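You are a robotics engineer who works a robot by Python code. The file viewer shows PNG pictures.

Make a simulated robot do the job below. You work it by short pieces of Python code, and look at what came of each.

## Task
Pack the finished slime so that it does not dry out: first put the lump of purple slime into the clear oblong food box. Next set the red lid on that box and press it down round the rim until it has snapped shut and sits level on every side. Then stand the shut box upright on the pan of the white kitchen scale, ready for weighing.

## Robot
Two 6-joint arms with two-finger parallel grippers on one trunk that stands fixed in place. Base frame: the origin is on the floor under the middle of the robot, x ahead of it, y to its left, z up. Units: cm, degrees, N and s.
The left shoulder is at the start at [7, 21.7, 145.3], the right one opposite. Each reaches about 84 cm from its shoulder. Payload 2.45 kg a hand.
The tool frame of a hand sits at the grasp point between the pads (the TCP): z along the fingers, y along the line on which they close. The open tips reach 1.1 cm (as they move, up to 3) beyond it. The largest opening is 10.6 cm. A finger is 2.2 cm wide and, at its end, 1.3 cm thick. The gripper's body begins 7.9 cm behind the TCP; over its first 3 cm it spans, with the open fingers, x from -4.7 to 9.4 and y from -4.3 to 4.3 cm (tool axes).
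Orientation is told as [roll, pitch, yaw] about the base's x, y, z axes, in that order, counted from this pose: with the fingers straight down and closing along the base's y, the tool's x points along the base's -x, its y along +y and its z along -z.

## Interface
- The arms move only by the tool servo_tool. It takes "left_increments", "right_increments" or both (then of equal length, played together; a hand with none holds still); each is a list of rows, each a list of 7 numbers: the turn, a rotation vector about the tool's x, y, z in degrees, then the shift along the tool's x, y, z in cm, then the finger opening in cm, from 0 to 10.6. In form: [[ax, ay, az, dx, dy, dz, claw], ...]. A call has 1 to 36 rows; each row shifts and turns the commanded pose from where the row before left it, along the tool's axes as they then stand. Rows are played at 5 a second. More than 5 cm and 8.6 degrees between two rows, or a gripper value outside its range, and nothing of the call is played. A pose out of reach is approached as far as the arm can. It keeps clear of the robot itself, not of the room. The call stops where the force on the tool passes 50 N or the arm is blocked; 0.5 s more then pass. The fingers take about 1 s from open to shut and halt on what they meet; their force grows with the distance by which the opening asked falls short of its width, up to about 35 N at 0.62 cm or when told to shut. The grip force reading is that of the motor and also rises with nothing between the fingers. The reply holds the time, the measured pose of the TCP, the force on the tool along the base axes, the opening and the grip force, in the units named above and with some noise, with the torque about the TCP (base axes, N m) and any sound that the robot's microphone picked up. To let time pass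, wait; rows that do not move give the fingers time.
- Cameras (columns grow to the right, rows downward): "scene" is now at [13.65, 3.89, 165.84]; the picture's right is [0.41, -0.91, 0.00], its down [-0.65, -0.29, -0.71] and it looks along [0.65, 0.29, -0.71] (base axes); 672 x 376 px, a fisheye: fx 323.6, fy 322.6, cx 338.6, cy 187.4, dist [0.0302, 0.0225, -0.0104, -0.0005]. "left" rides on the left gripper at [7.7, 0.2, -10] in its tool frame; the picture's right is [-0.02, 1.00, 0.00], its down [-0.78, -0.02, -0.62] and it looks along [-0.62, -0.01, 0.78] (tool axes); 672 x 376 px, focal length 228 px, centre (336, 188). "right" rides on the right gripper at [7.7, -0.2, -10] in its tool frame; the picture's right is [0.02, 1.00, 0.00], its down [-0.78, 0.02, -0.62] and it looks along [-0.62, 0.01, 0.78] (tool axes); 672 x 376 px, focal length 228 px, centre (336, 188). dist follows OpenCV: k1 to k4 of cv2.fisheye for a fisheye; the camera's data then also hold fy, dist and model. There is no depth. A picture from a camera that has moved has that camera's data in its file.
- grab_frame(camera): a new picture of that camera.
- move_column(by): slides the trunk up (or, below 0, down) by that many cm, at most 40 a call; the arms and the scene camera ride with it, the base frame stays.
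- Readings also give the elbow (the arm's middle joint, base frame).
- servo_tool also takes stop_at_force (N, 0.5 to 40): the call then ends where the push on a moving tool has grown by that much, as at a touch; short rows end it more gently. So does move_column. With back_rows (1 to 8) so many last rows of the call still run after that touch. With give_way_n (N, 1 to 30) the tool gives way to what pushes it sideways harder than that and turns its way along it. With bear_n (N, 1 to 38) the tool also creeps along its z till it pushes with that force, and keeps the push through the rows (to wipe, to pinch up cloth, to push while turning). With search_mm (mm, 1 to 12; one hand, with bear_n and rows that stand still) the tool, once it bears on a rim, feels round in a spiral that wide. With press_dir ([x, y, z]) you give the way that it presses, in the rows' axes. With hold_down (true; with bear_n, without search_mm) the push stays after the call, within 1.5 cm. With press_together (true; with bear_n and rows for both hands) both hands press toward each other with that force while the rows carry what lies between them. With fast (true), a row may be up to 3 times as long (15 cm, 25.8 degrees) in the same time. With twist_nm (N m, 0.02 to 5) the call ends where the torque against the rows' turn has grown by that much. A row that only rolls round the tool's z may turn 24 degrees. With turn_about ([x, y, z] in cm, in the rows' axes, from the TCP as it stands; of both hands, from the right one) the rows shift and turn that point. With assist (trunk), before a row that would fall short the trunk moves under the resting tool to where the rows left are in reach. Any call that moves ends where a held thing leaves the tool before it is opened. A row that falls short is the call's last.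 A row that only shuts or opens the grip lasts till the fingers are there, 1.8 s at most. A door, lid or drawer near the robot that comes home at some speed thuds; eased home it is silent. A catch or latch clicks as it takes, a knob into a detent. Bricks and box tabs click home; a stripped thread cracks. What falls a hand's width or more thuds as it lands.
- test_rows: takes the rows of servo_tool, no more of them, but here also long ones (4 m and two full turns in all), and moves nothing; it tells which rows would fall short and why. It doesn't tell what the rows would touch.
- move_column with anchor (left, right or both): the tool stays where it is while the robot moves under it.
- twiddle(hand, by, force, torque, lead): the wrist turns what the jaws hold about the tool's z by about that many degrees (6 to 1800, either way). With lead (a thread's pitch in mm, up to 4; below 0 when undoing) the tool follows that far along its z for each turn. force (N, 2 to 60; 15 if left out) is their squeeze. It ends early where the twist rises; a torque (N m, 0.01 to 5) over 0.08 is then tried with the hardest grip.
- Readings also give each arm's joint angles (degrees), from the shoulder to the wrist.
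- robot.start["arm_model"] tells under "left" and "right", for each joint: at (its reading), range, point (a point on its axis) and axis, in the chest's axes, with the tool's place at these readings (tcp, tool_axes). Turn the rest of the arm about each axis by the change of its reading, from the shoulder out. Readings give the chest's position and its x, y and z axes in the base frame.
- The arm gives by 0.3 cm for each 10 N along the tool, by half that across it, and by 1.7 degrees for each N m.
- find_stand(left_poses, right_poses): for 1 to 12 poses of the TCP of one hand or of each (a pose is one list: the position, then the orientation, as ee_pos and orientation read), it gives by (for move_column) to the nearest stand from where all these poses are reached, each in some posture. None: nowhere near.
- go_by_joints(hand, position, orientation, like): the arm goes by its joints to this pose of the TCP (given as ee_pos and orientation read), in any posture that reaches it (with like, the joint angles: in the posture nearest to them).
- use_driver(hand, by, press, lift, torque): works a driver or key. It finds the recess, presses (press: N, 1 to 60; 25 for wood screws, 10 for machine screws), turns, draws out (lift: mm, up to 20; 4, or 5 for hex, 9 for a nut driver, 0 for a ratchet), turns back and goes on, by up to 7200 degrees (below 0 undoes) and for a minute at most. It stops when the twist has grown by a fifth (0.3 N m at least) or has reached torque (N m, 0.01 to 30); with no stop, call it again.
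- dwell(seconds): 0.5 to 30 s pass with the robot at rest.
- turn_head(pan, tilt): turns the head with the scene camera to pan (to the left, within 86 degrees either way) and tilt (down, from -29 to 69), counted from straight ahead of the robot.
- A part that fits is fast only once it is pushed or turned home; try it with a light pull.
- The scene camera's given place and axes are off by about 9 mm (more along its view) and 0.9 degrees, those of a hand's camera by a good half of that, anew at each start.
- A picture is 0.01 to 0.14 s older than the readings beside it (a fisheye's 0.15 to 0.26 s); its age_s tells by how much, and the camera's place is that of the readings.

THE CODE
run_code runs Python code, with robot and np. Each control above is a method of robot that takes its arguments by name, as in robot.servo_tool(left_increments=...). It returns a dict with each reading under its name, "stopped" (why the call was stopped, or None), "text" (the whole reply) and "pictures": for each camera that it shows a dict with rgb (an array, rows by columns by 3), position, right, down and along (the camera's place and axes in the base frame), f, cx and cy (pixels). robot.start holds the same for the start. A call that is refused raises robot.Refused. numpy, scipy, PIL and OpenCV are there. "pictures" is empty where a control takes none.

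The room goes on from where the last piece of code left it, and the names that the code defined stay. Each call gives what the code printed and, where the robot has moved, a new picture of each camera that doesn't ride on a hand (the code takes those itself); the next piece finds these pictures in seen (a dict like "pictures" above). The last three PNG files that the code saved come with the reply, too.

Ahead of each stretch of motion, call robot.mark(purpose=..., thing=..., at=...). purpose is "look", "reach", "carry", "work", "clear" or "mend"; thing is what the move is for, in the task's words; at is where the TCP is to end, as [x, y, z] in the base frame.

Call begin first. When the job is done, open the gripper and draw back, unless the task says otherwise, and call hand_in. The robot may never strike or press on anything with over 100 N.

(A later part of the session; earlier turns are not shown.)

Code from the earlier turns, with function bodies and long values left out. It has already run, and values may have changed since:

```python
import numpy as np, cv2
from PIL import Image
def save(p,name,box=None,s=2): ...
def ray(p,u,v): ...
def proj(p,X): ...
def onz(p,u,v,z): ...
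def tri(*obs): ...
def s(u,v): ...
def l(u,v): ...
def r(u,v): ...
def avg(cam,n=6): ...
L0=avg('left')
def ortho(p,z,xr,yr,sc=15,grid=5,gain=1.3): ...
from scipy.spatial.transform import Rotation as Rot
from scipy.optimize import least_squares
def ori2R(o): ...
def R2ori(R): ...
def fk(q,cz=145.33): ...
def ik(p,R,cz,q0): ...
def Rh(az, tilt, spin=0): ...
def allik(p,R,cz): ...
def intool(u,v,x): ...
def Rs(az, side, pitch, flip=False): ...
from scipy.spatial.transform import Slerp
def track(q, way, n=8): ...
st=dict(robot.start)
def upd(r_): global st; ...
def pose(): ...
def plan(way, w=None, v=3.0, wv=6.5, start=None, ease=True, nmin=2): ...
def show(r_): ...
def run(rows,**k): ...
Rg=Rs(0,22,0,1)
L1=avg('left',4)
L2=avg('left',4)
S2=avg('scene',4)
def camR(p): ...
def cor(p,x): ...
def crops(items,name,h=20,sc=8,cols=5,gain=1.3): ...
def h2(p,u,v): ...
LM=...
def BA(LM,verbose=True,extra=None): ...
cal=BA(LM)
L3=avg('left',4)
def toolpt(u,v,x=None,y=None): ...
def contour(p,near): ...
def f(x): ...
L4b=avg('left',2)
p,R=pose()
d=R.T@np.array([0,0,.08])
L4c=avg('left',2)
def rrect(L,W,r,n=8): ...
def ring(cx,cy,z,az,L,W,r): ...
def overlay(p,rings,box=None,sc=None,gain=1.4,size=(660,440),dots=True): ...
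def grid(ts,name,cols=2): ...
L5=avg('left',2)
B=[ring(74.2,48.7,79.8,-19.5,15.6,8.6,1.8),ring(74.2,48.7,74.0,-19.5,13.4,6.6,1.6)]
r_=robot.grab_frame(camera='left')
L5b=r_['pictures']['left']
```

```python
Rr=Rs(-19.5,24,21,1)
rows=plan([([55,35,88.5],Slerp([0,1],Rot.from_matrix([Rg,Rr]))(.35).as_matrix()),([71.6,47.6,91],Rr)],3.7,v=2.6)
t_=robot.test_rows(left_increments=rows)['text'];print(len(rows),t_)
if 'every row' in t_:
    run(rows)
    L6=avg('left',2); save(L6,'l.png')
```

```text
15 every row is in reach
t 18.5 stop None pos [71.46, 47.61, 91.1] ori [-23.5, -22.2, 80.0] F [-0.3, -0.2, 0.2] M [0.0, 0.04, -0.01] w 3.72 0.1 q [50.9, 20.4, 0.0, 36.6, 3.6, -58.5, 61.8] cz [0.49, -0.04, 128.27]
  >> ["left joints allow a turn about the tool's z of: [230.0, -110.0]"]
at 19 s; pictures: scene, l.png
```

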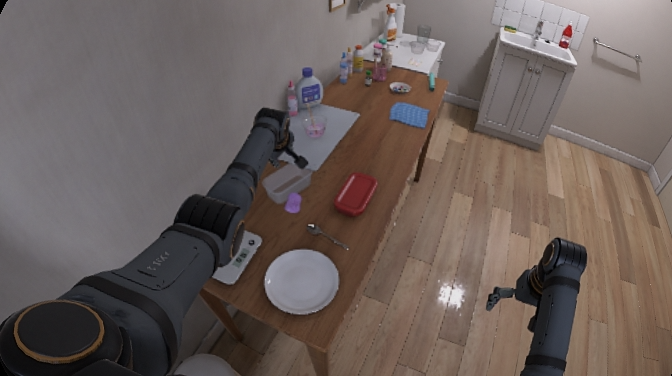

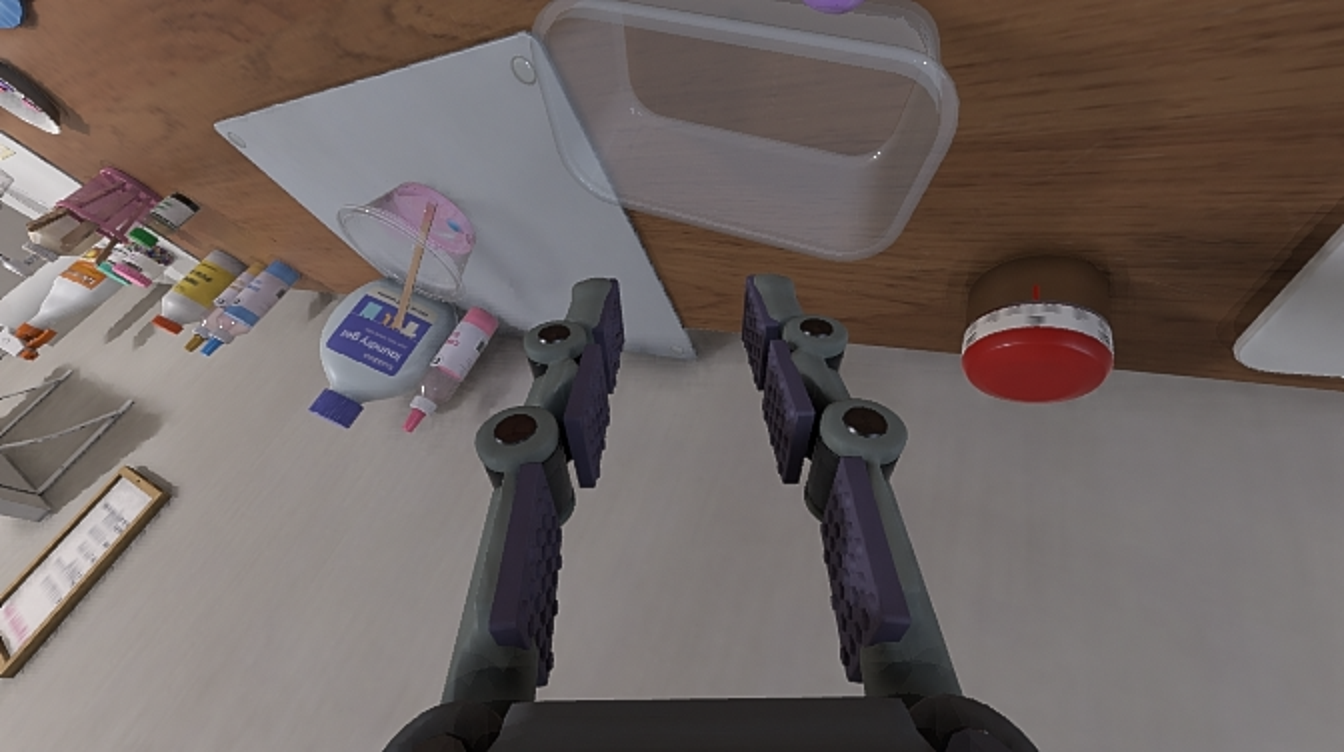

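```python
S6=avg('scene',6);L6=avg('left',4);R6=avg('right',4);st6=dict(st)
B=[ring(74.2,48.7,79.8,-19.5,15.6,8.6,1.8),ring(74.2,48.7,74.0,-19.5,13.4,6.6,1.6)]
grid([overlay(S6,[],box=(250,150,340,230)),overlay(S2,[],box=(250,150,340,230)),overlay(cor(L6,cal),B),overlay(R6,[],box=(470,150,672,330))],'a.png')
Image.fromarray(np.hstack([ortho(p,75.3,(55,85),(30,60),20,gain=1.4) for p in(S6,cor(L6,cal))])).save('b.png')
```

```text
at 19 s; pictures: a.png, b.png
```

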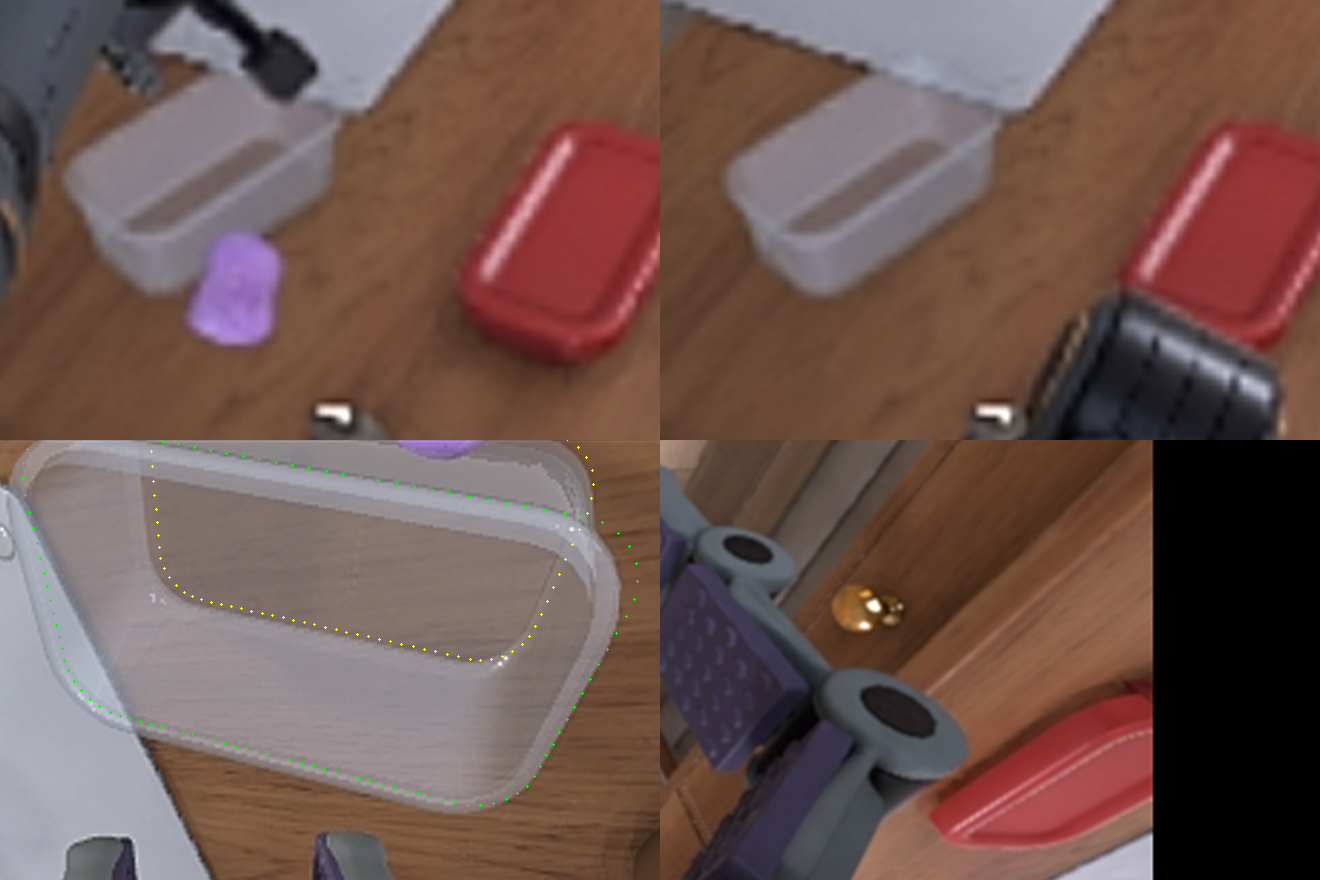

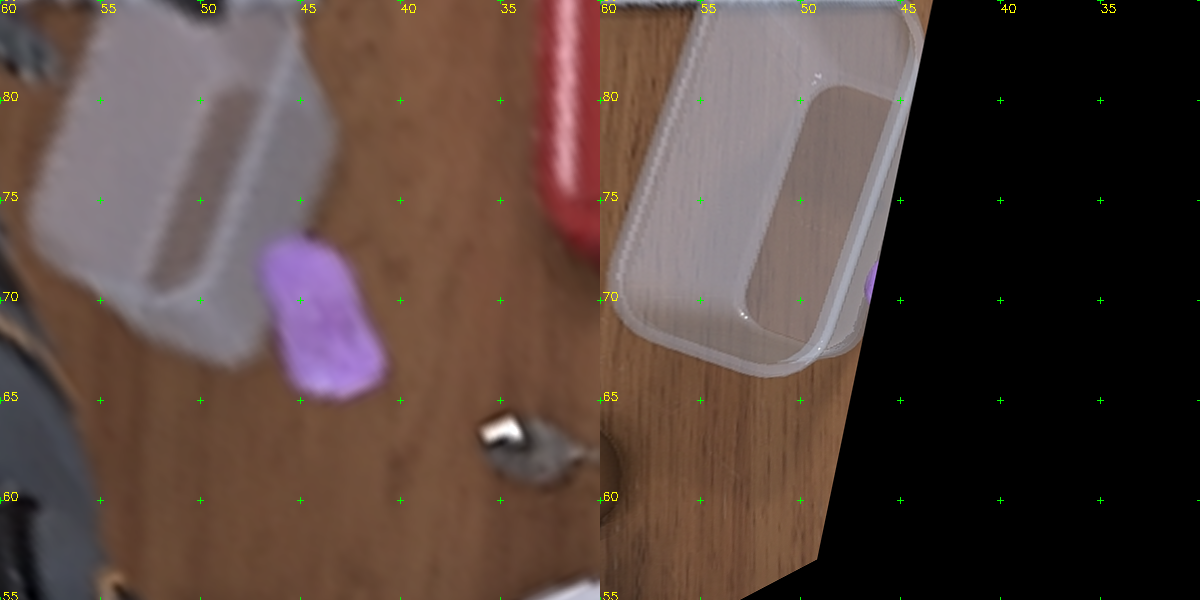

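```python
robot.mark(purpose='mend',thing='lump of purple slime',at=[68,42.5,77])
show(upd(robot.move_column(by=-21,anchor='left')))
S7=avg('scene',4)
Rp=Rs(-35,24,4,1)
rows=plan([([65.5,39.3,84.5],Rp)],(4.5,8.5),v=2.6)
t_=robot.test_rows(left_increments=rows)['text'];print(len(rows),t_)
if 'every row' in t_:
    run(rows)
    L7=avg('left',4); st7=dict(st); save(L7,'l.png')
```

```text
t 22.1 stop None pos [71.51, 47.7, 91.21] ori [-23.5, -22.2, 80.0] F [0.3, 0.1, -0.5] M [-0.02, -0.03, -0.02] w 3.72 0.0 q [62.0, 23.2, 0.0, 54.5, 3.6, -86.9, 58.6] cz [0.4, 0.1, 107.55]
7 every row is in reach
t 24.6 stop None pos [65.51, 39.32, 84.37] ori [-4.4, -23.7, 56.8] F [-0.6, -0.8, 0.3] M [0.0, 0.0, -0.01] w 8.49 0.0 q [47.3, 15.6, 0.0, 73.4, -3.6, -101.9, 44.8] cz [0.38, 0.07, 107.55]
  >> ["left joints allow a turn about the tool's z of: [210.0, -120.0]"]
at 25 s; pictures: scene, l.png
```

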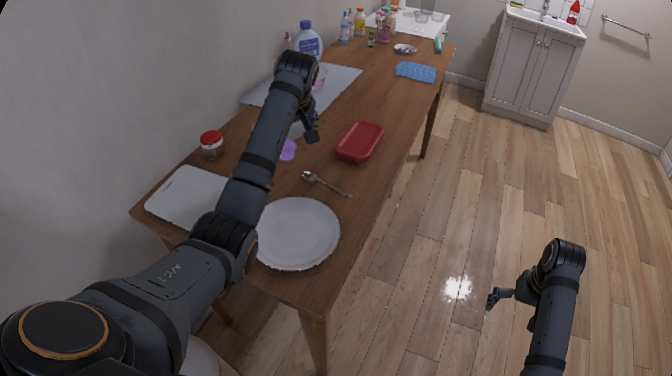

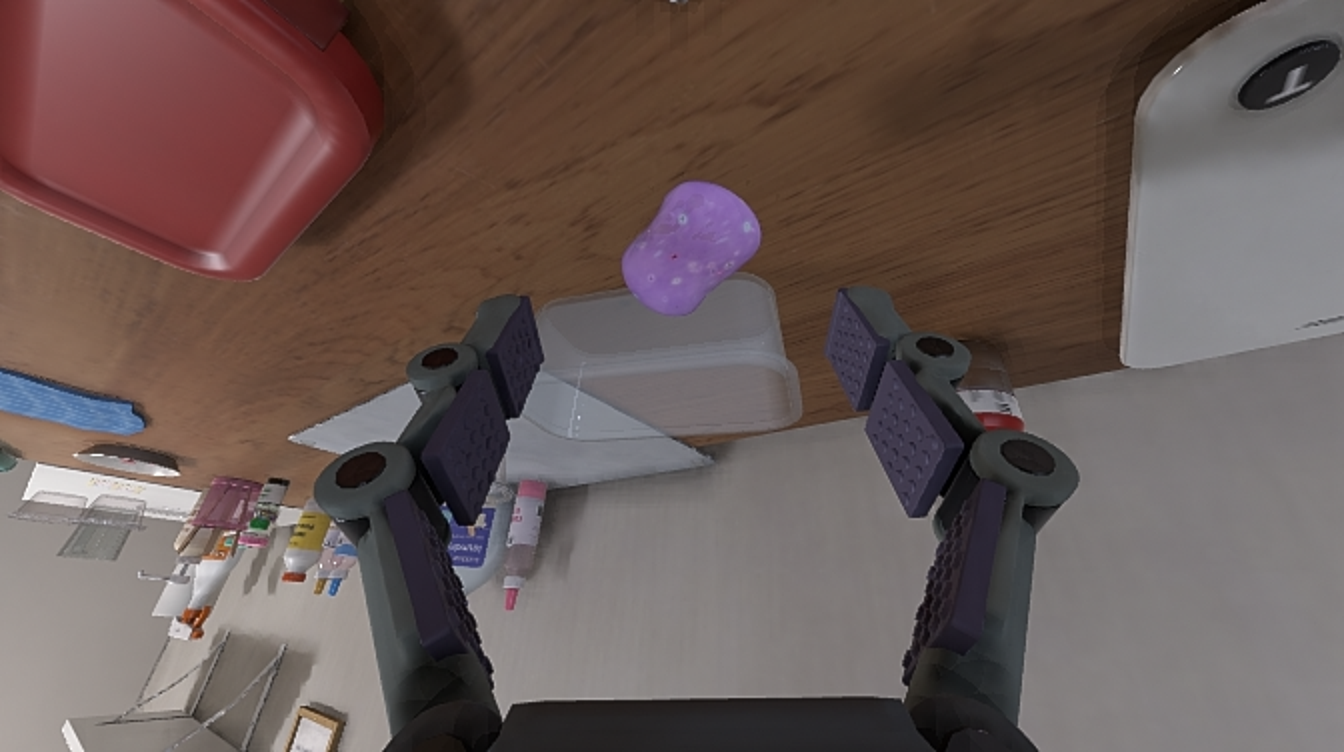

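```python
S7b=avg('scene',4)
B=[ring(74.35,48.75,79.8,-19.3,15.6,8.6,2.0),ring(74.35,48.75,74.0,-19.3,13.6,6.7,1.7)]
grid([overlay(S6,B,box=(250,150,340,230)),overlay(S7,B,box=(230,100,330,180)),overlay(cor(L7,cal),B,box=(255,80,415,230)),overlay(cor(L7,cal),[],box=(290,80,400,170))],'a.png')
Image.fromarray(np.hstack([ortho(p,75.3,(60,80),(35,55),22,gain=1.4,grid=2) for p in(S6,S7,cor(L7,cal))])).save('b.png')
```

```text
at 25 s; pictures: a.png, b.png
```

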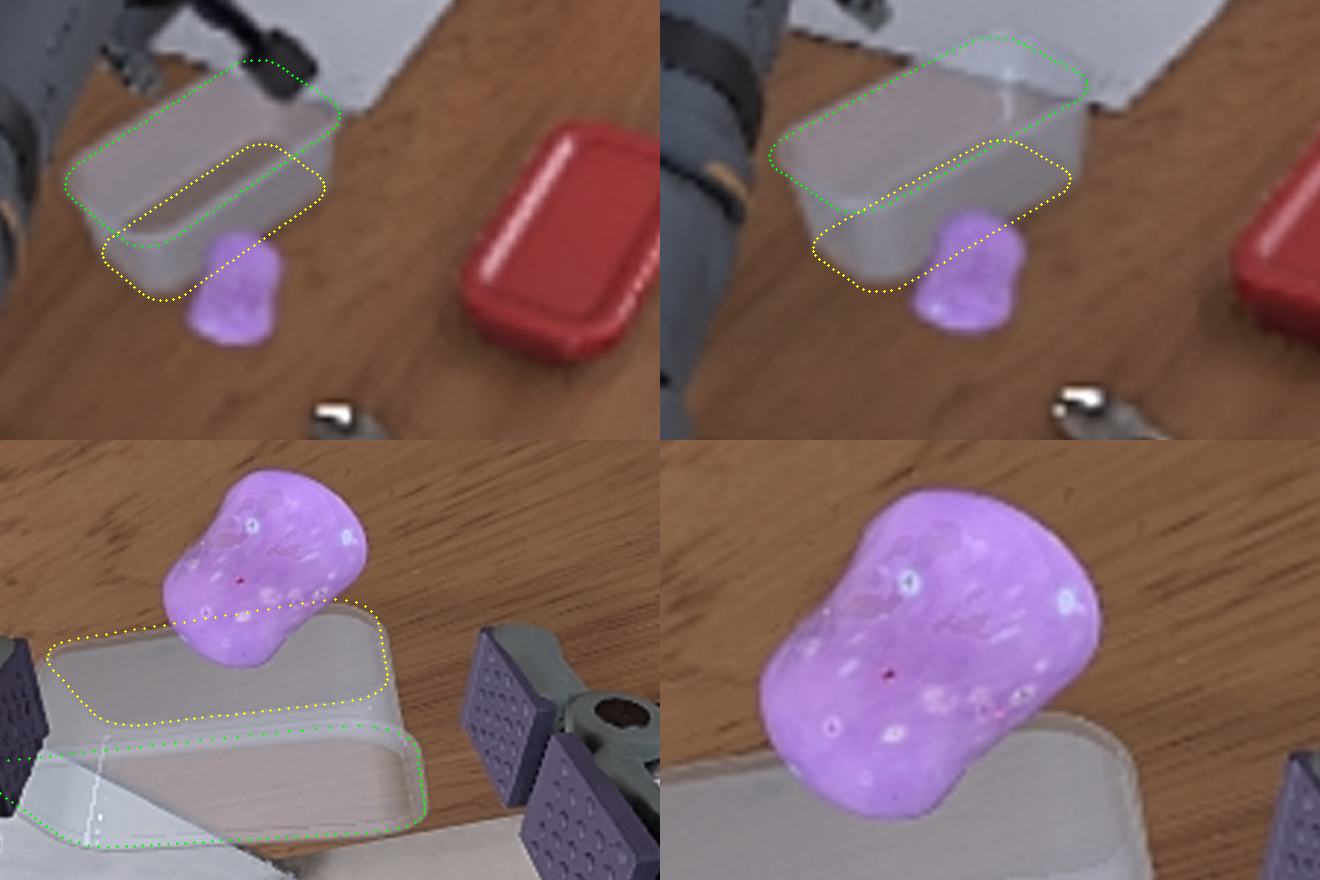

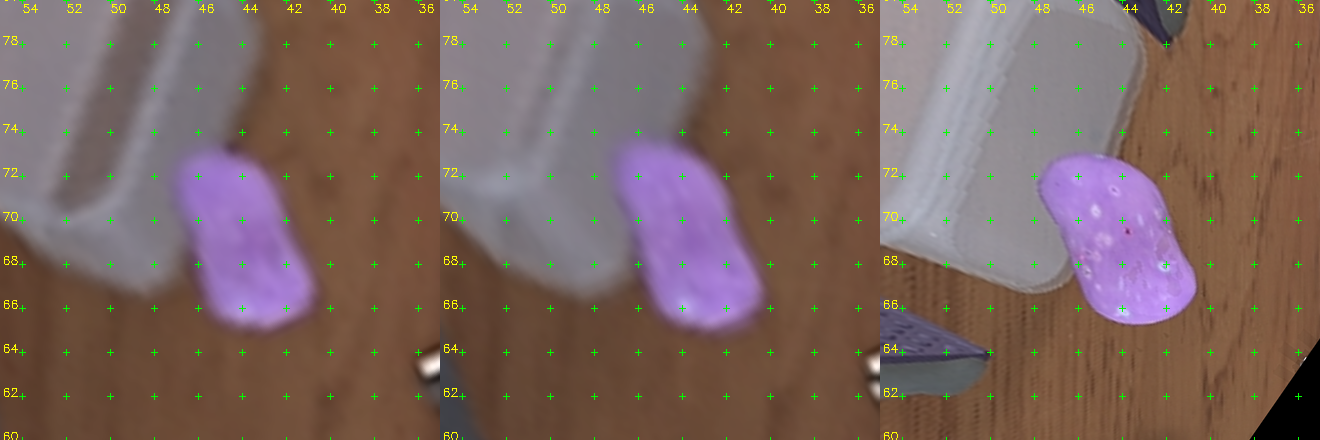

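```python
Rw=Rh(24,30,0)
rows=plan([([65.3,41.9,81.3],Rw)],(8.5,5.6),v=2.0)
t_=robot.test_rows(left_increments=rows)['text'];print(len(rows),t_)
if 'every row' in t_:
    run(rows)
    L8=avg('left',4); st8=dict(st); save(L8,'l.png')
    Image.fromarray(np.hstack([ortho(cor(p,cal),75.6,(60,80),(35,55),22,gain=1.4,grid=2) for p in(L7,L8)])).save('b.png')
```

```text
7 every row is in reach
t 26.4 stop None pos [65.25, 41.92, 81.34] ori [0.2, -29.8, 24.1] F [0.0, -0.1, -1.0] M [-0.03, 0.01, 0.02] w 5.58 0.1 q [36.7, 24.6, 0.0, 80.8, 12.4, -89.7, 17.3] cz [0.35, 0.1, 107.55]
  >> ["left joints allow a turn about the tool's z of: [190.0, -150.0]"]
at 26 s; pictures: scene, l.png, b.png
```

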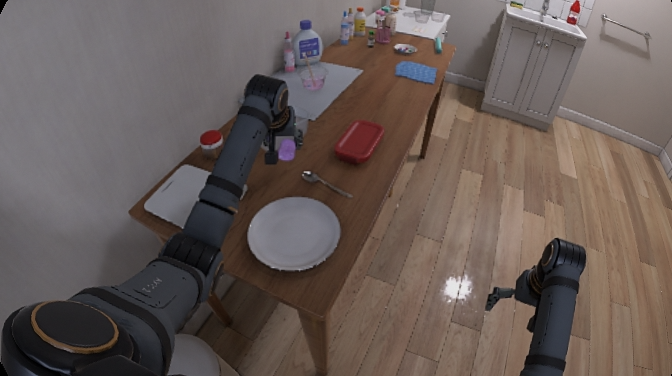

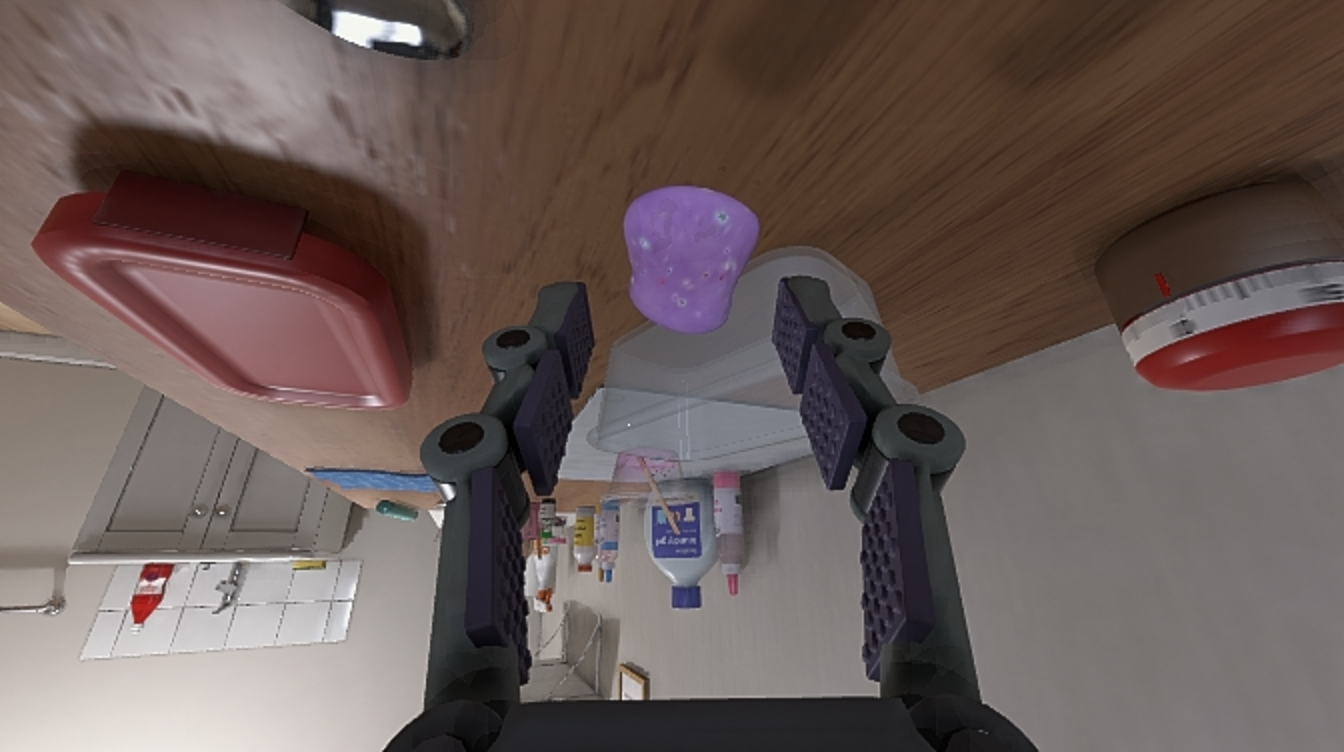

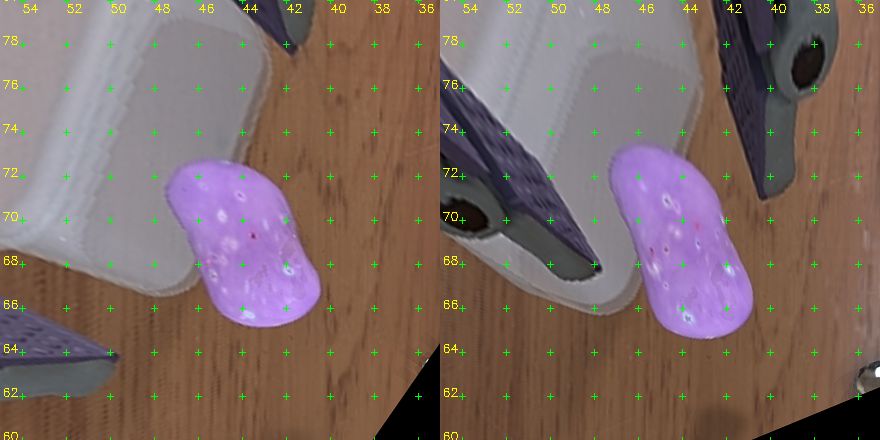

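```python
def hp(p,z,xr,yr,sc=12):
    g=ortho(p,z,xr,yr,sc,grid=0,gain=1.5).astype(np.float32).mean(2)
    return cv2.GaussianBlur(g,(0,0),1.2)-cv2.GaussianBlur(g,(0,0),6)
def ncc(a,b): a=a-a.mean();b=b-b.mean();return float((a*b).sum()/np.sqrt((a*a).sum()*(b*b).sum()))
for (a,b,xr,yr) in((L7,L8,(66,74),(35,39.5)),(L7,L2,(57,63),(39,45)),(L7,L1,(57,63),(39,45)),(L7,L1,(66,74),(35,39.5)),(L2,L3,(56,60),(30,40))):
    zs=np.arange(73,75,.1);sc_=[ncc(hp(cor(a,cal),z,xr,yr),hp(cor(b,cal),z,xr,yr)) for z in zs];print(zs[np.argmax(sc_)].round(1),round(max(sc_),2))
print(toolpt(624,325,y=-1.86),toolpt(744,322,y=1.86),toolpt(547,333,x=1.22),toolpt(514,338,x=1.22),toolpt(497,342,x=1.22),toolpt(371,387,x=1.22))
```

```text
73.8 0.73
73.0 0.05
73.0 0.19
73.4 0.91
74.9 0.43
[-0.55 -1.86  3.02] [-0.27  1.86  2.59] [ 1.22 -3.3  -0.11] [ 1.22 -4.04 -0.3 ] [ 1.22 -4.4  -0.45] [ 1.22 -6.55 -2.03]
at 26 s; pictures: none, as the robot has not moved
```

```python
rows=plan([([67.6,42.85,77.2],Rw)],5.1,v=1.4)
rows+=[[0,0,0,0,0,0,3.6],[0,0,0,0,0,0,2.6]]
run(rows)
L9=avg('left',2); save(L9,'l.png')
```

```text
t 29.0 stop None pos [67.59, 43.0, 77.13] ori [0.3, -30.1, 23.4] F [0.4, 0.3, 0.9] M [0.01, 0.02, 0.01] w 2.5 2.7 q [38.7, 22.7, 0.0, 69.7, 10.7, -80.4, 14.6] cz [0.39, 0.0, 107.44]
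  >> ["left joints allow a turn about the tool's z of: [180.0, -150.0]"]
at 29 s; pictures: scene, l.png
```

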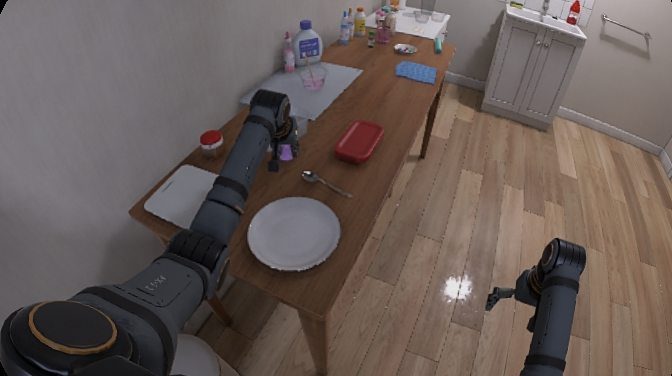

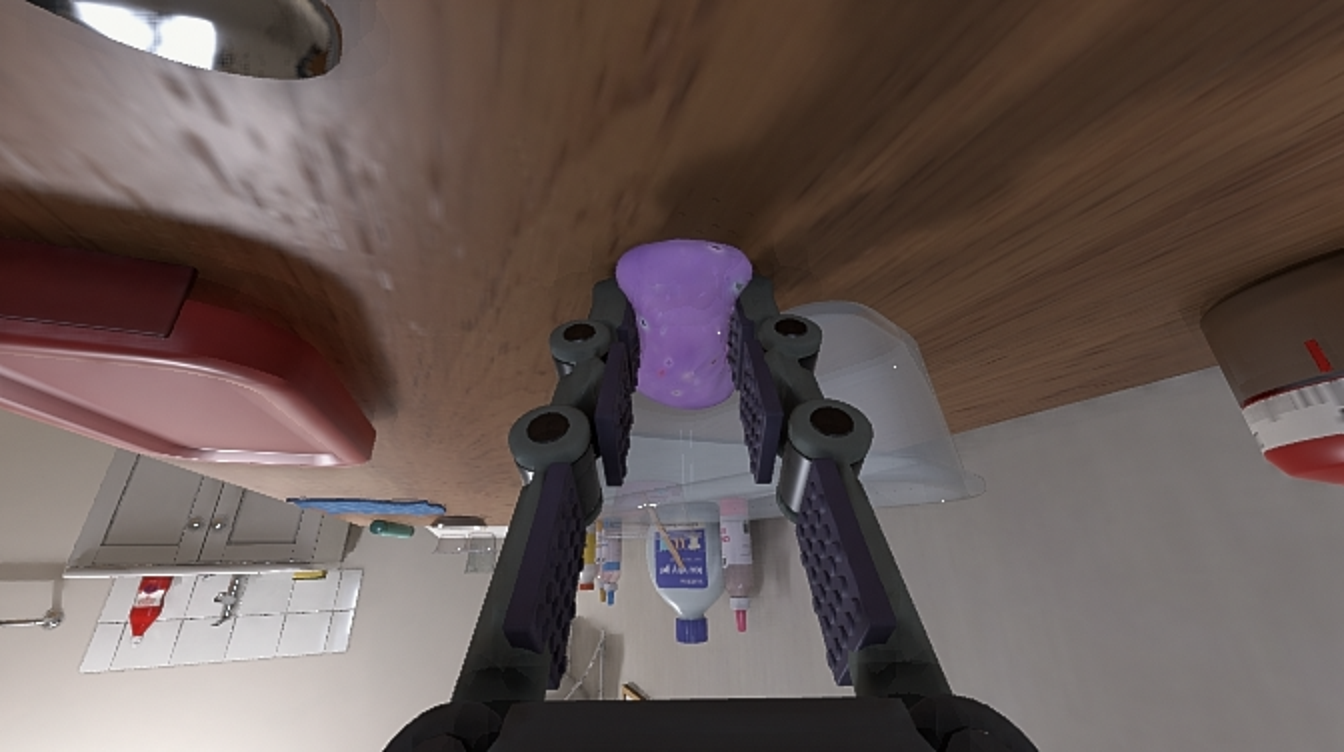

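```python
B=[ring(74.35,48.75,79.8,-19.3,15.6,8.6,2.0),ring(74.35,48.75,73.9,-19.3,13.6,6.7,1.7)]
grid([overlay(cor(L8,cal),B,box=(280,110,480,240)),overlay(cor(L9,cal),B,box=(280,130,500,270))],'a.png')
Rb=Rh(-11,38,0)
way=[([66.2,41.5,80.5],Rw),([66.6,42.6,84.6],Rh(19,31,0)),([70.8,49.3,85.4],Rh(-9,37,0)),([71.4,49.7,83.5],Rb)]
rows=plan(way,2.6,v=2.2,wv=6.5)
print(len(rows),robot.test_rows(left_increments=rows+plan([([71.5,49.7,79.6],Rb)],2.6,start=(np.array(way[-1][0]),Rb)))['text'])
```

```text
12 every row is in reach
at 29 s; pictures: scene, a.png
```

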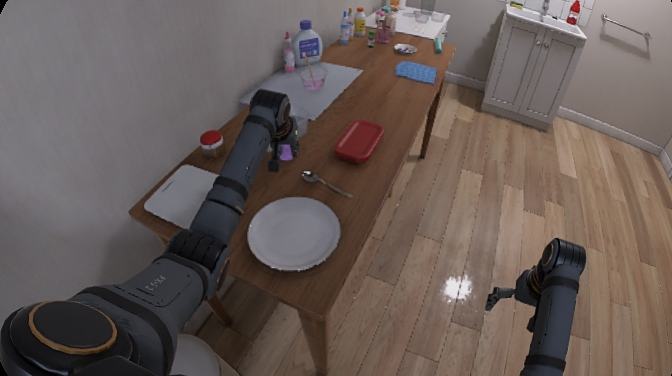

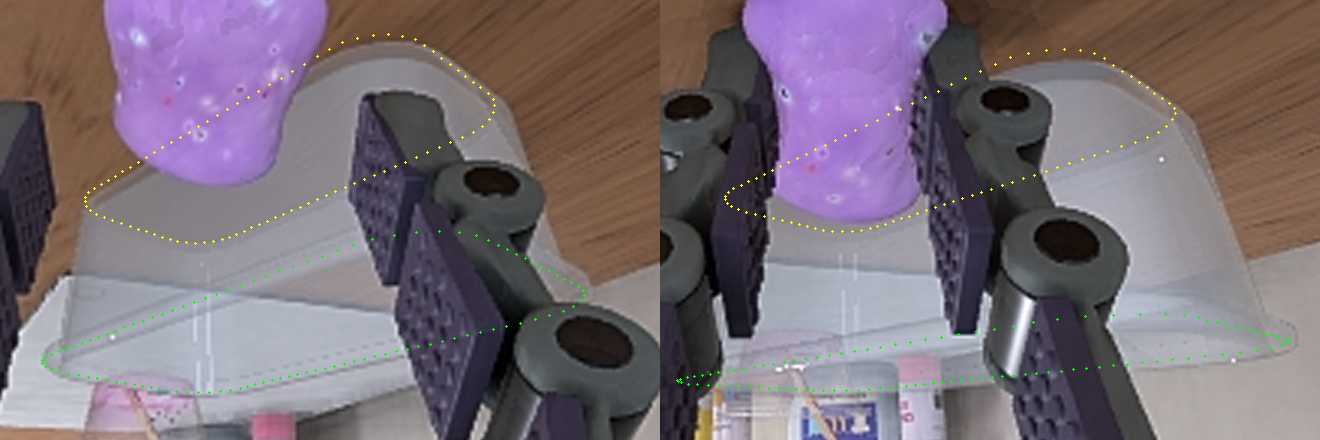

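```python
robot.mark(purpose='carry',thing='lump of purple slime',at=[71.5,49.7,80])
rows=plan(way,2.1,v=2.1,wv=6.0)
rows[0][6]=2.6;rows[1][6]=2.6
run(rows)
L10=avg('left',2); st10=dict(st)
grid([overlay(cor(L10,cal),B,box=(136,60,536,327)),overlay(cor(L10,cal),B,box=(136,60,536,327),dots=False)],'a.png')
```

```text
t 32.2 stop None pos [71.37, 49.76, 83.58] ori [-0.1, -38.2, -10.8] F [-0.2, -0.5, 0.1] M [-0.01, 0.01, 0.02] w 1.91 1.6 q [55.6, 33.6, 0.0, 44.2, 40.7, -72.1, -35.9] cz [0.34, 0.09, 107.49]
  >> ["left joints allow a turn about the tool's z of: [130.0, -200.0]"]
at 32 s; pictures: scene, a.png
```

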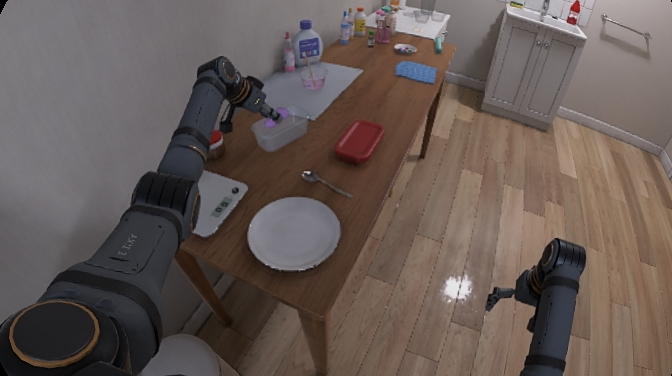

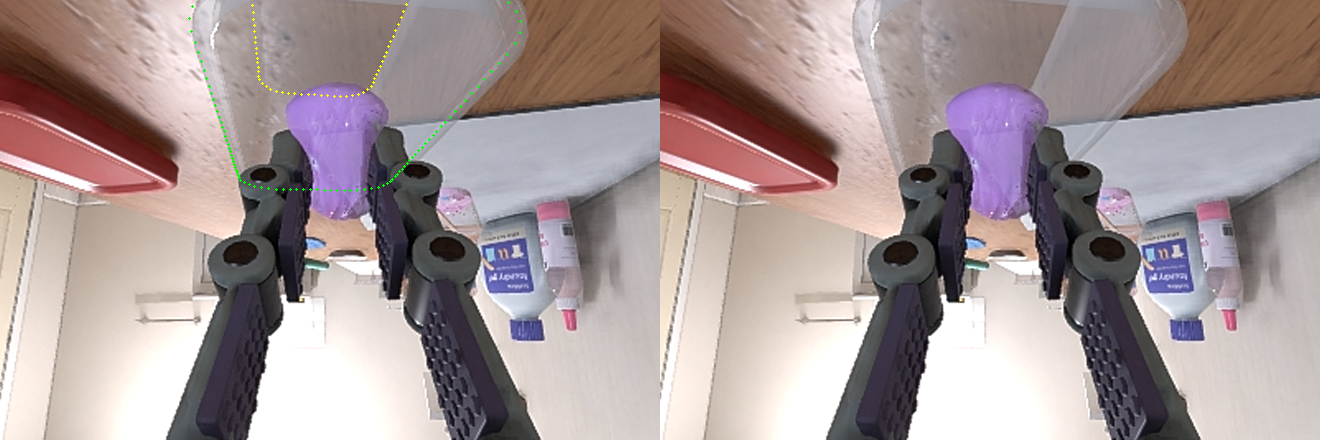

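```python
rows=plan([([71.5,49.6,79.1],Rb)],2.1,v=1.8)
rows+=[[0,0,0,0,0,0,3.2],[0,0,0,0,0,0,3.2]]
run(rows)
L11=avg('left',2); save(L11,'l.png')
```

```text
t 33.9 stop None pos [71.73, 49.56, 79.25] ori [-0.2, -38.2, -10.8] F [0.4, 0.1, 0.6] M [-0.01, 0.03, 0.01] w 3.2 0.1 q [54.5, 32.2, 0.0, 38.5, 41.5, -66.3, -39.2] cz [0.33, 0.08, 107.49]
  >> ["left joints allow a turn about the tool's z of: [130.0, -210.0]"]
at 34 s; pictures: scene, l.png
```

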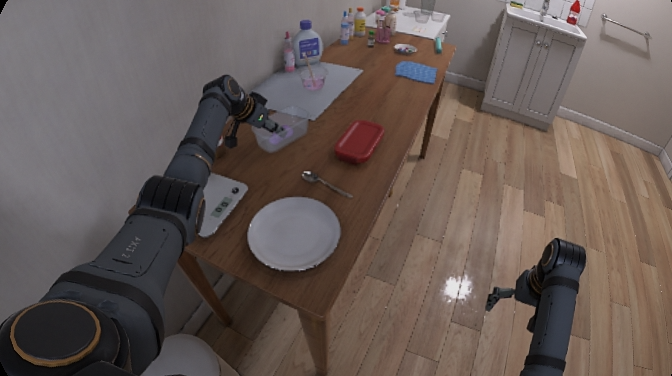

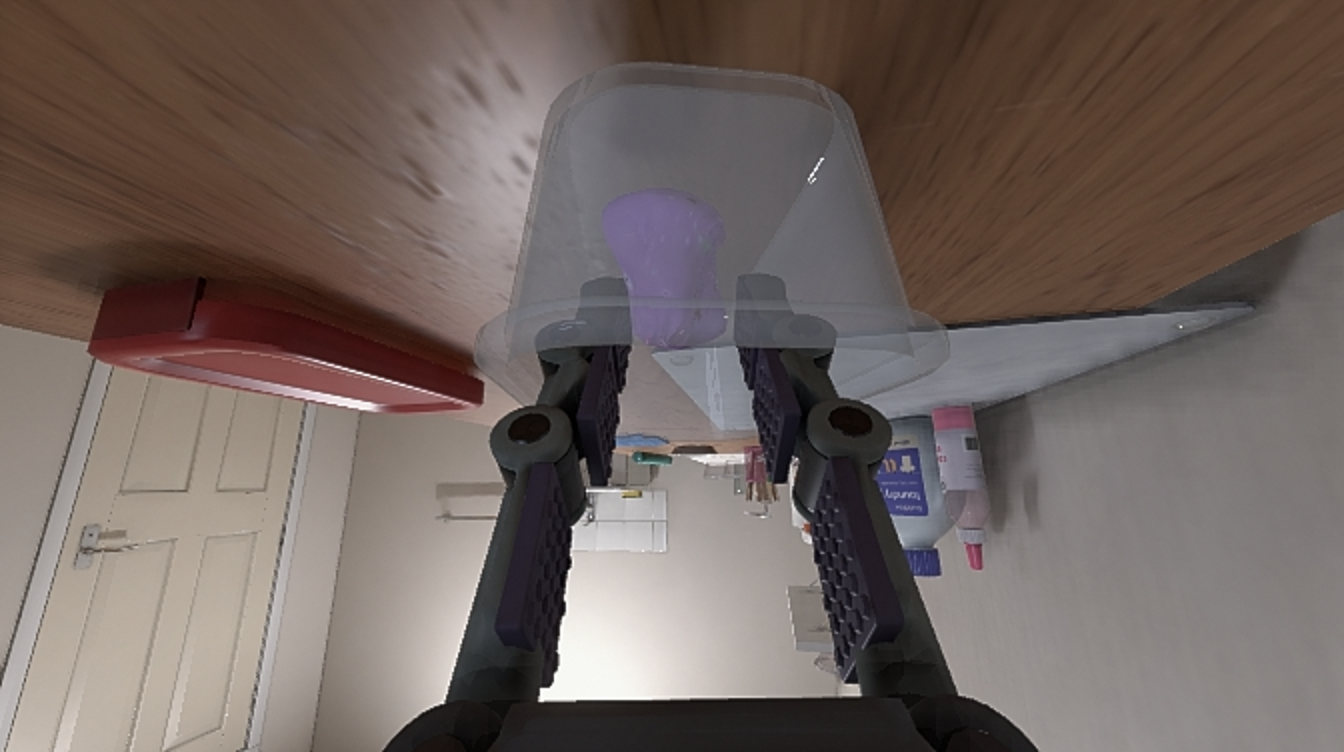

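```python
from scipy.spatial import ConvexHull
def lidparts(x):
    cx,cy,az,L,W,r,z0,z1,fl,tw,tt,zt0,zt1=x
    def rg(z,ins):
        P=[]
        for sx,sy,a0 in((1,1,0),(-1,1,90),(-1,-1,180),(1,-1,270)):
            for a in np.radians(np.linspace(a0,a0+90,10)): P.append([sx*(L/2-r)+(r-ins)*np.cos(a),sy*(W/2-r)+(r-ins)*np.sin(a),z])
        return P
    body=rg(z0,0)
    for a in np.radians([0,22,45,68,90]): body+=rg(z1-fl+fl*np.sin(a),fl*(1-np.cos(a)))
    tabs=[[[s_*(L/2+d),y,z] for d in(0,tt) for y in(-tw/2,tw/2) for z in(zt0,zt1)] for s_ in(-1,1)]
    M=Rot.from_euler('z',az,degrees=True).as_matrix()
    return [np.array(P)@M.T+[cx,cy,0] for P in[body]+tabs]
def sdist(uv,pts):
    h=ConvexHull(uv);return (pts@h.equations[:,:2].T+h.equations[:,2]).max(1)
def redmask(p):
    im=cv2.GaussianBlur(np.asarray(p['rgb'],np.float32),(0,0),.6)
    return (im[...,0]-im[...,1])/(im[...,0]+8)-1.3*np.maximum(im[...,1]-im[...,2],0)/(im[...,0]+8)
def redcont(p,seed,th=.2,excl=None):
    m=cv2.resize(redmask(p),None,fx=3,fy=3,interpolation=cv2.INTER_CUBIC)>th
    m=cv2.morphologyEx(m.astype(np.uint8),cv2.MORPH_OPEN,np.ones((5,5),np.uint8))
    m=cv2.morphologyEx(m,cv2.MORPH_CLOSE,np.ones((9,9),np.uint8))
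    cs,_=cv2.findContours(m,cv2.RETR_EXTERNAL,cv2.CHAIN_APPROX_NONE)
    c=max(cs,key=lambda c:cv2.pointPolygonTest(c,(seed[0]*3.,seed[1]*3.),True))[:,0]
    c=(c+.5)/3-.5;c=c[(c[:,0]>2)&(c[:,1]>2)&(c[:,0]<669)&(c[:,1]<373)]
    return c[::max(1,len(c)//120)]
LO=[(cor(p,cal),redcont(p,sd)) for p,sd in((L0,(285,260)),(L1,(60,20)),(L7,(90,60)),(L8,(100,115)),(L9,(60,160)),(L11,(90,160)))]
x0=np.array([80.5,28.3,0,16.5,9.3,2.3,74.6,76.3,.4,5,.2,73.8,75.8])
def fitlid(LO,x0,free=None):
    free=list(range(13)) if free is None else free
    def f(y):
        x=x0.copy();x[free]=y;P=lidparts(x);res=[]
        for p,C in LO:
            d=np.min([sdist(proj(p,q),C) for q in P],0);res.append(d)
        return np.concatenate(res+[(x-x0)[[8,10,12]]/.1])
    r_=least_squares(f,x0[free],loss='soft_l1',f_scale=.7);x=x0.copy();x[free]=r_.x
    print(dict(zip('cx cy az L W r z0 z1 fl tw tt zt0 zt1'.split(),x.round(2).tolist())),np.median(np.abs(r_.fun)).round(2));return x
xl=fitlid(LO,x0)
def lidov(p,C,x,size=(440,300),box=None):
    P=lidparts(x)
    if box is None: lo=C.min(0)-8;hi=C.max(0)+8
    else: lo,hi=np.array(box[:2],float),np.array(box[2:],float)
    t=overlay(p,[],box=(*lo,*hi),size=size);sc=min(size[0]/(hi[0]-lo[0]),size[1]/(hi[1]-lo[1]))
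    for q in P:
        uv=proj(p,q);h=ConvexHull(uv);cv2.polylines(t,[((uv[h.vertices]-lo)*sc).round().astype(np.int32)],True,(0,255,0),1)
    for c in C: cv2.circle(t,tuple(((c-lo)*sc).round().astype(int).tolist()),1,(255,255,0),-1)
    return t
grid([lidov(p,C,xl) for p,C in LO],'a.png',3)
```

```text
{'cx': 81.52, 'cy': 27.97, 'az': -0.76, 'L': 16.39, 'W': 9.81, 'r': 2.63, 'z0': 73.69, 'z1': 76.02, 'fl': -0.25, 'tw': 4.98, 'tt': 0.76, 'zt0': 73.84, 'zt1': 75.9} 0.63
at 34 s; pictures: a.png
```

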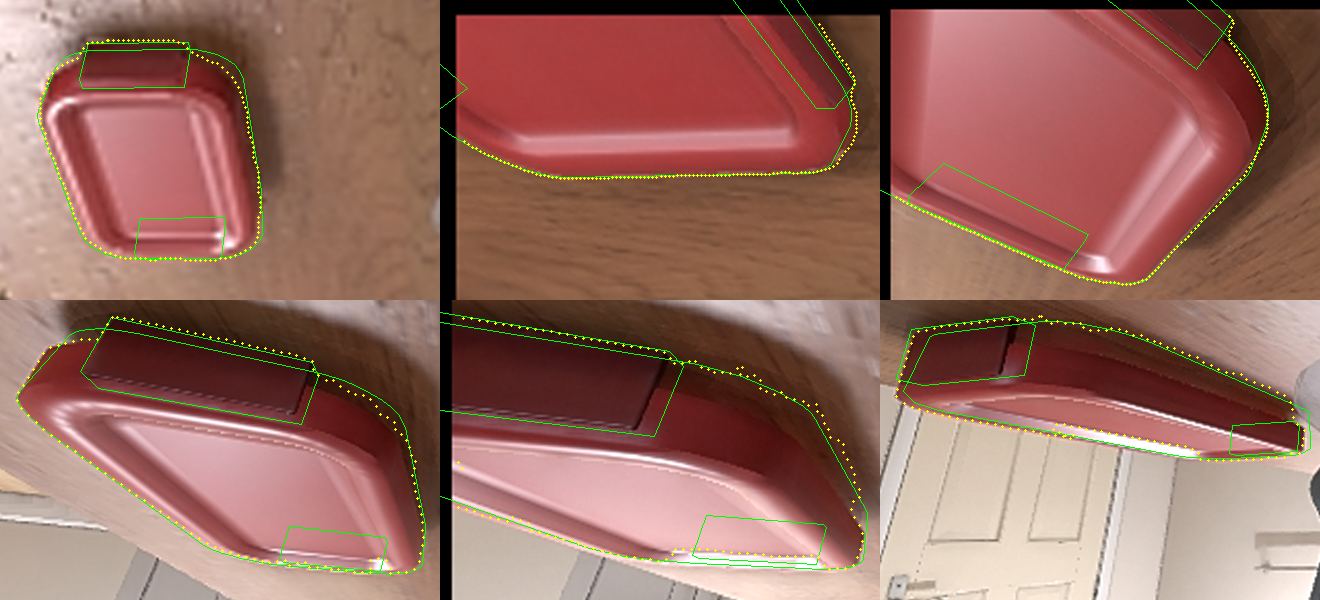

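```python
TP=[h2(L8,122,171),h2(L8,306,209),h2(L8,95,222),h2(L8,293,259),h2(L9,196,268),h2(L9,170,336),h2(L11,200,279),h2(L11,188,330),h2(L7,325,50),h2(L7,346,15)]
crops(TP,'a.png',h=14,sc=9,gain=2.6)
grid([overlay(L8,[],box=(10,55,220,215),gain=2),overlay(L9,[],box=(0,95,210,245),gain=2),overlay(L11,[],box=(35,110,255,230),gain=2),overlay(L7,[],box=(0,0,210,145),gain=2)],'b.png')
for p,pts in((L8,[(170,140),(170,115),(100,105),(100,140)]),(L9,[(130,160),(130,140),(40,140),(80,195)]),(L11,[(150,165),(150,145),(70,155)])):
    print([p['rgb'][v,u].round().tolist() for u,v in pts])
```

```text
[[66.0, 16.0, 14.0], [44.0, 22.0, 12.0], [52.0, 17.0, 16.0], [160.0, 128.0, 132.0]]
[[56.0, 15.0, 12.0], [52.0, 26.0, 16.0], [52.0, 19.0, 20.0], [164.0, 130.0, 132.0]]
[[59.0, 18.0, 16.0], [54.0, 28.0, 18.0], [60.0, 22.0, 22.0]]
at 34 s; pictures: a.png, b.png
```

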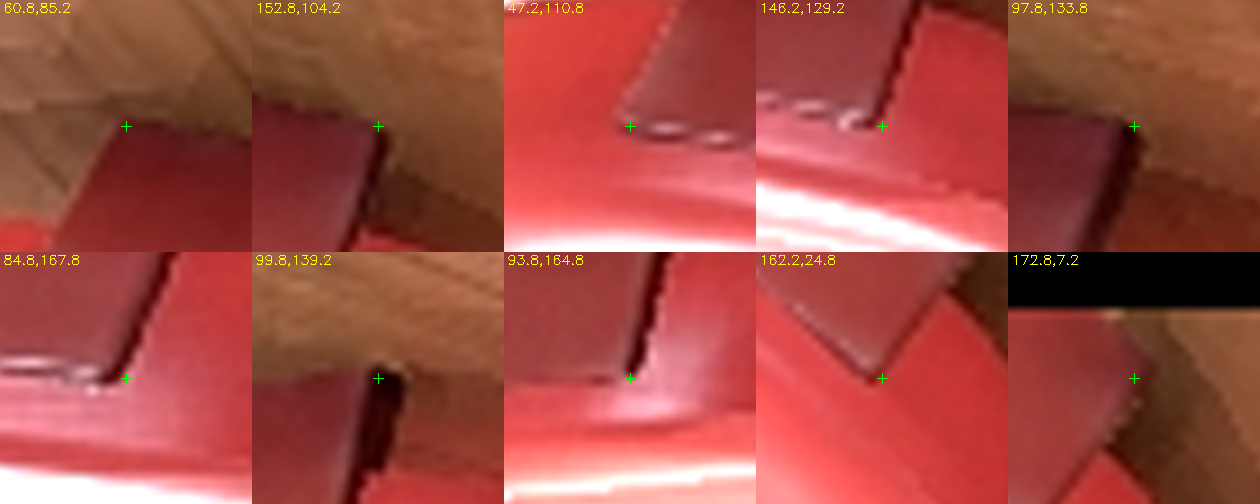

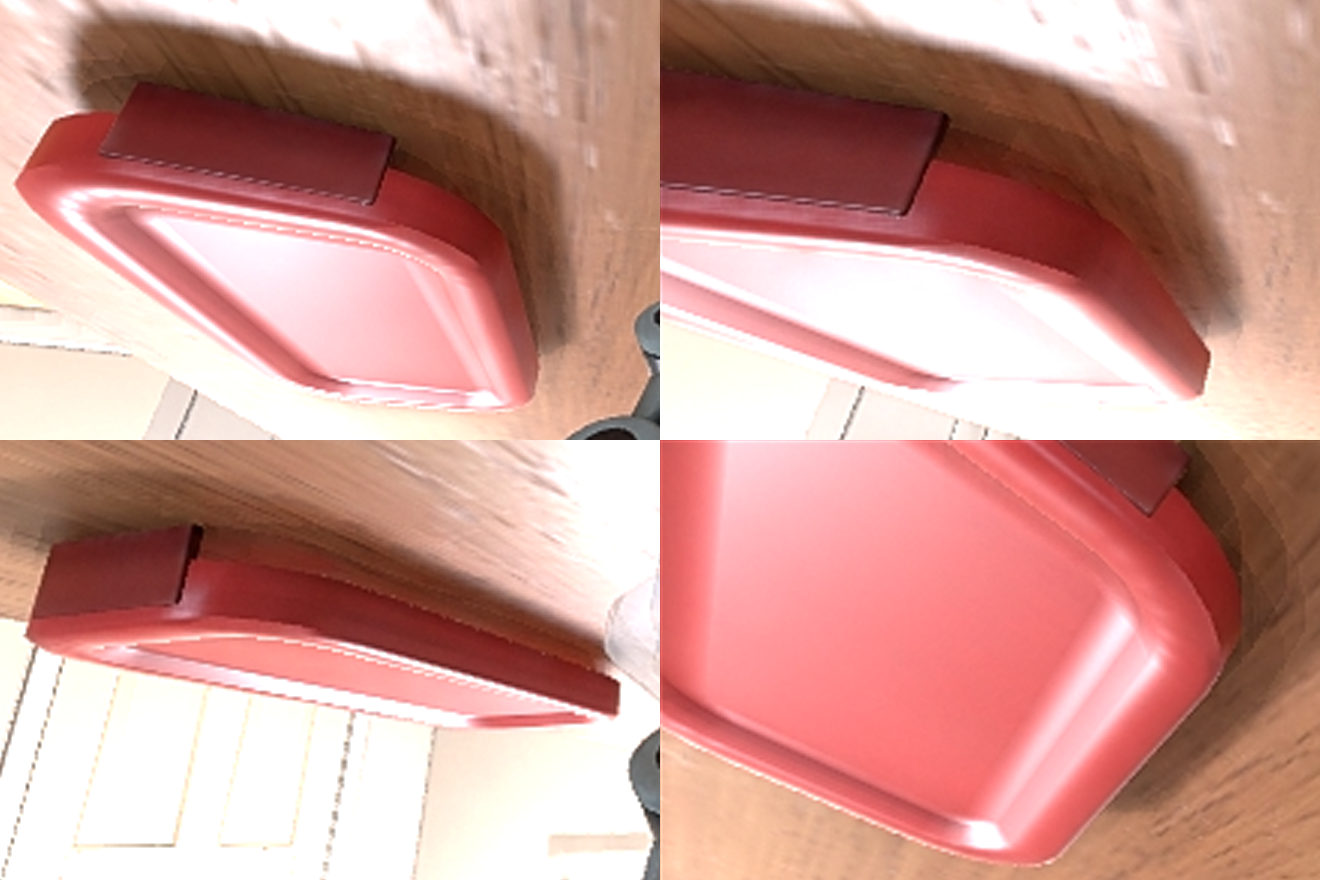

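```python
LM['tabBL']=[(L8,151.8,104.3),(L9,96.2,133.3),(L11,98.5,138.2),(L7,173.5,5.8)]
LM['tabTL']=[(L8,144.0,128.3),(L9,82.2,167.3),(L11,92.6,164.5),(L7,161.5,24.8)]
cal_old=cal.copy();cal=BA(LM)
def redmask(p):
    im=cv2.GaussianBlur(np.asarray(p['rgb'],np.float32),(0,0),.6);R_,G_,B_=im[...,0],im[...,1],im[...,2]
    return np.minimum((R_-G_)-3.2*(G_-B_),R_-G_-9)
LO=[(cor(p,cal),redcont(p,sd,0)) for p,sd in((L0,(285,260)),(L1,(60,20)),(L7,(90,60)),(L8,(100,115)),(L9,(60,160)),(L11,(90,160)))]
x0=np.array([81.3,28.,-1,16.5,9.4,2.5,74.5,76.1,.4,4.8,.2,73.8,75.6])
xl=fitlid(LO,x0)
grid([lidov(p,C,xl) for p,C in LO],'a.png',3)
```

```text
cal [-0.38  0.08  0.9   0.06  0.14  0.33] cost 6.3 sd [0.05 0.1  0.16 0.18 0.2  0.09]
T [50.44 46.72 75.7 ]
spot [39.81 53.62 75.53]
hole [87.67 46.54 74.21]
corner [33.08 69.78 73.63]
zero [43.95 46.63 75.62]
spoon [61.97 22.2  73.94]
tabBL [72.54 30.53 73.96]
tabTL [72.5  30.59 76.07]
[[ 1.24  6.54 -2.06]
 [ 1.49  6.32 -5.44]
 [-1.08  5.33  1.03]
 [-0.86  5.3  -1.79]
 [ 1.1   5.33  1.04]]
{'cx': 82.26, 'cy': 27.25, 'az': -0.81, 'L': 15.56, 'W': 11.73, 'r': 2.42, 'z0': 72.77, 'z1': 76.37, 'fl': 0.52, 'tw': 6.6, 'tt': 2.47, 'zt0': 74.07, 'zt1': 75.05} 2.28
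at 34 s; pictures: a.png
```

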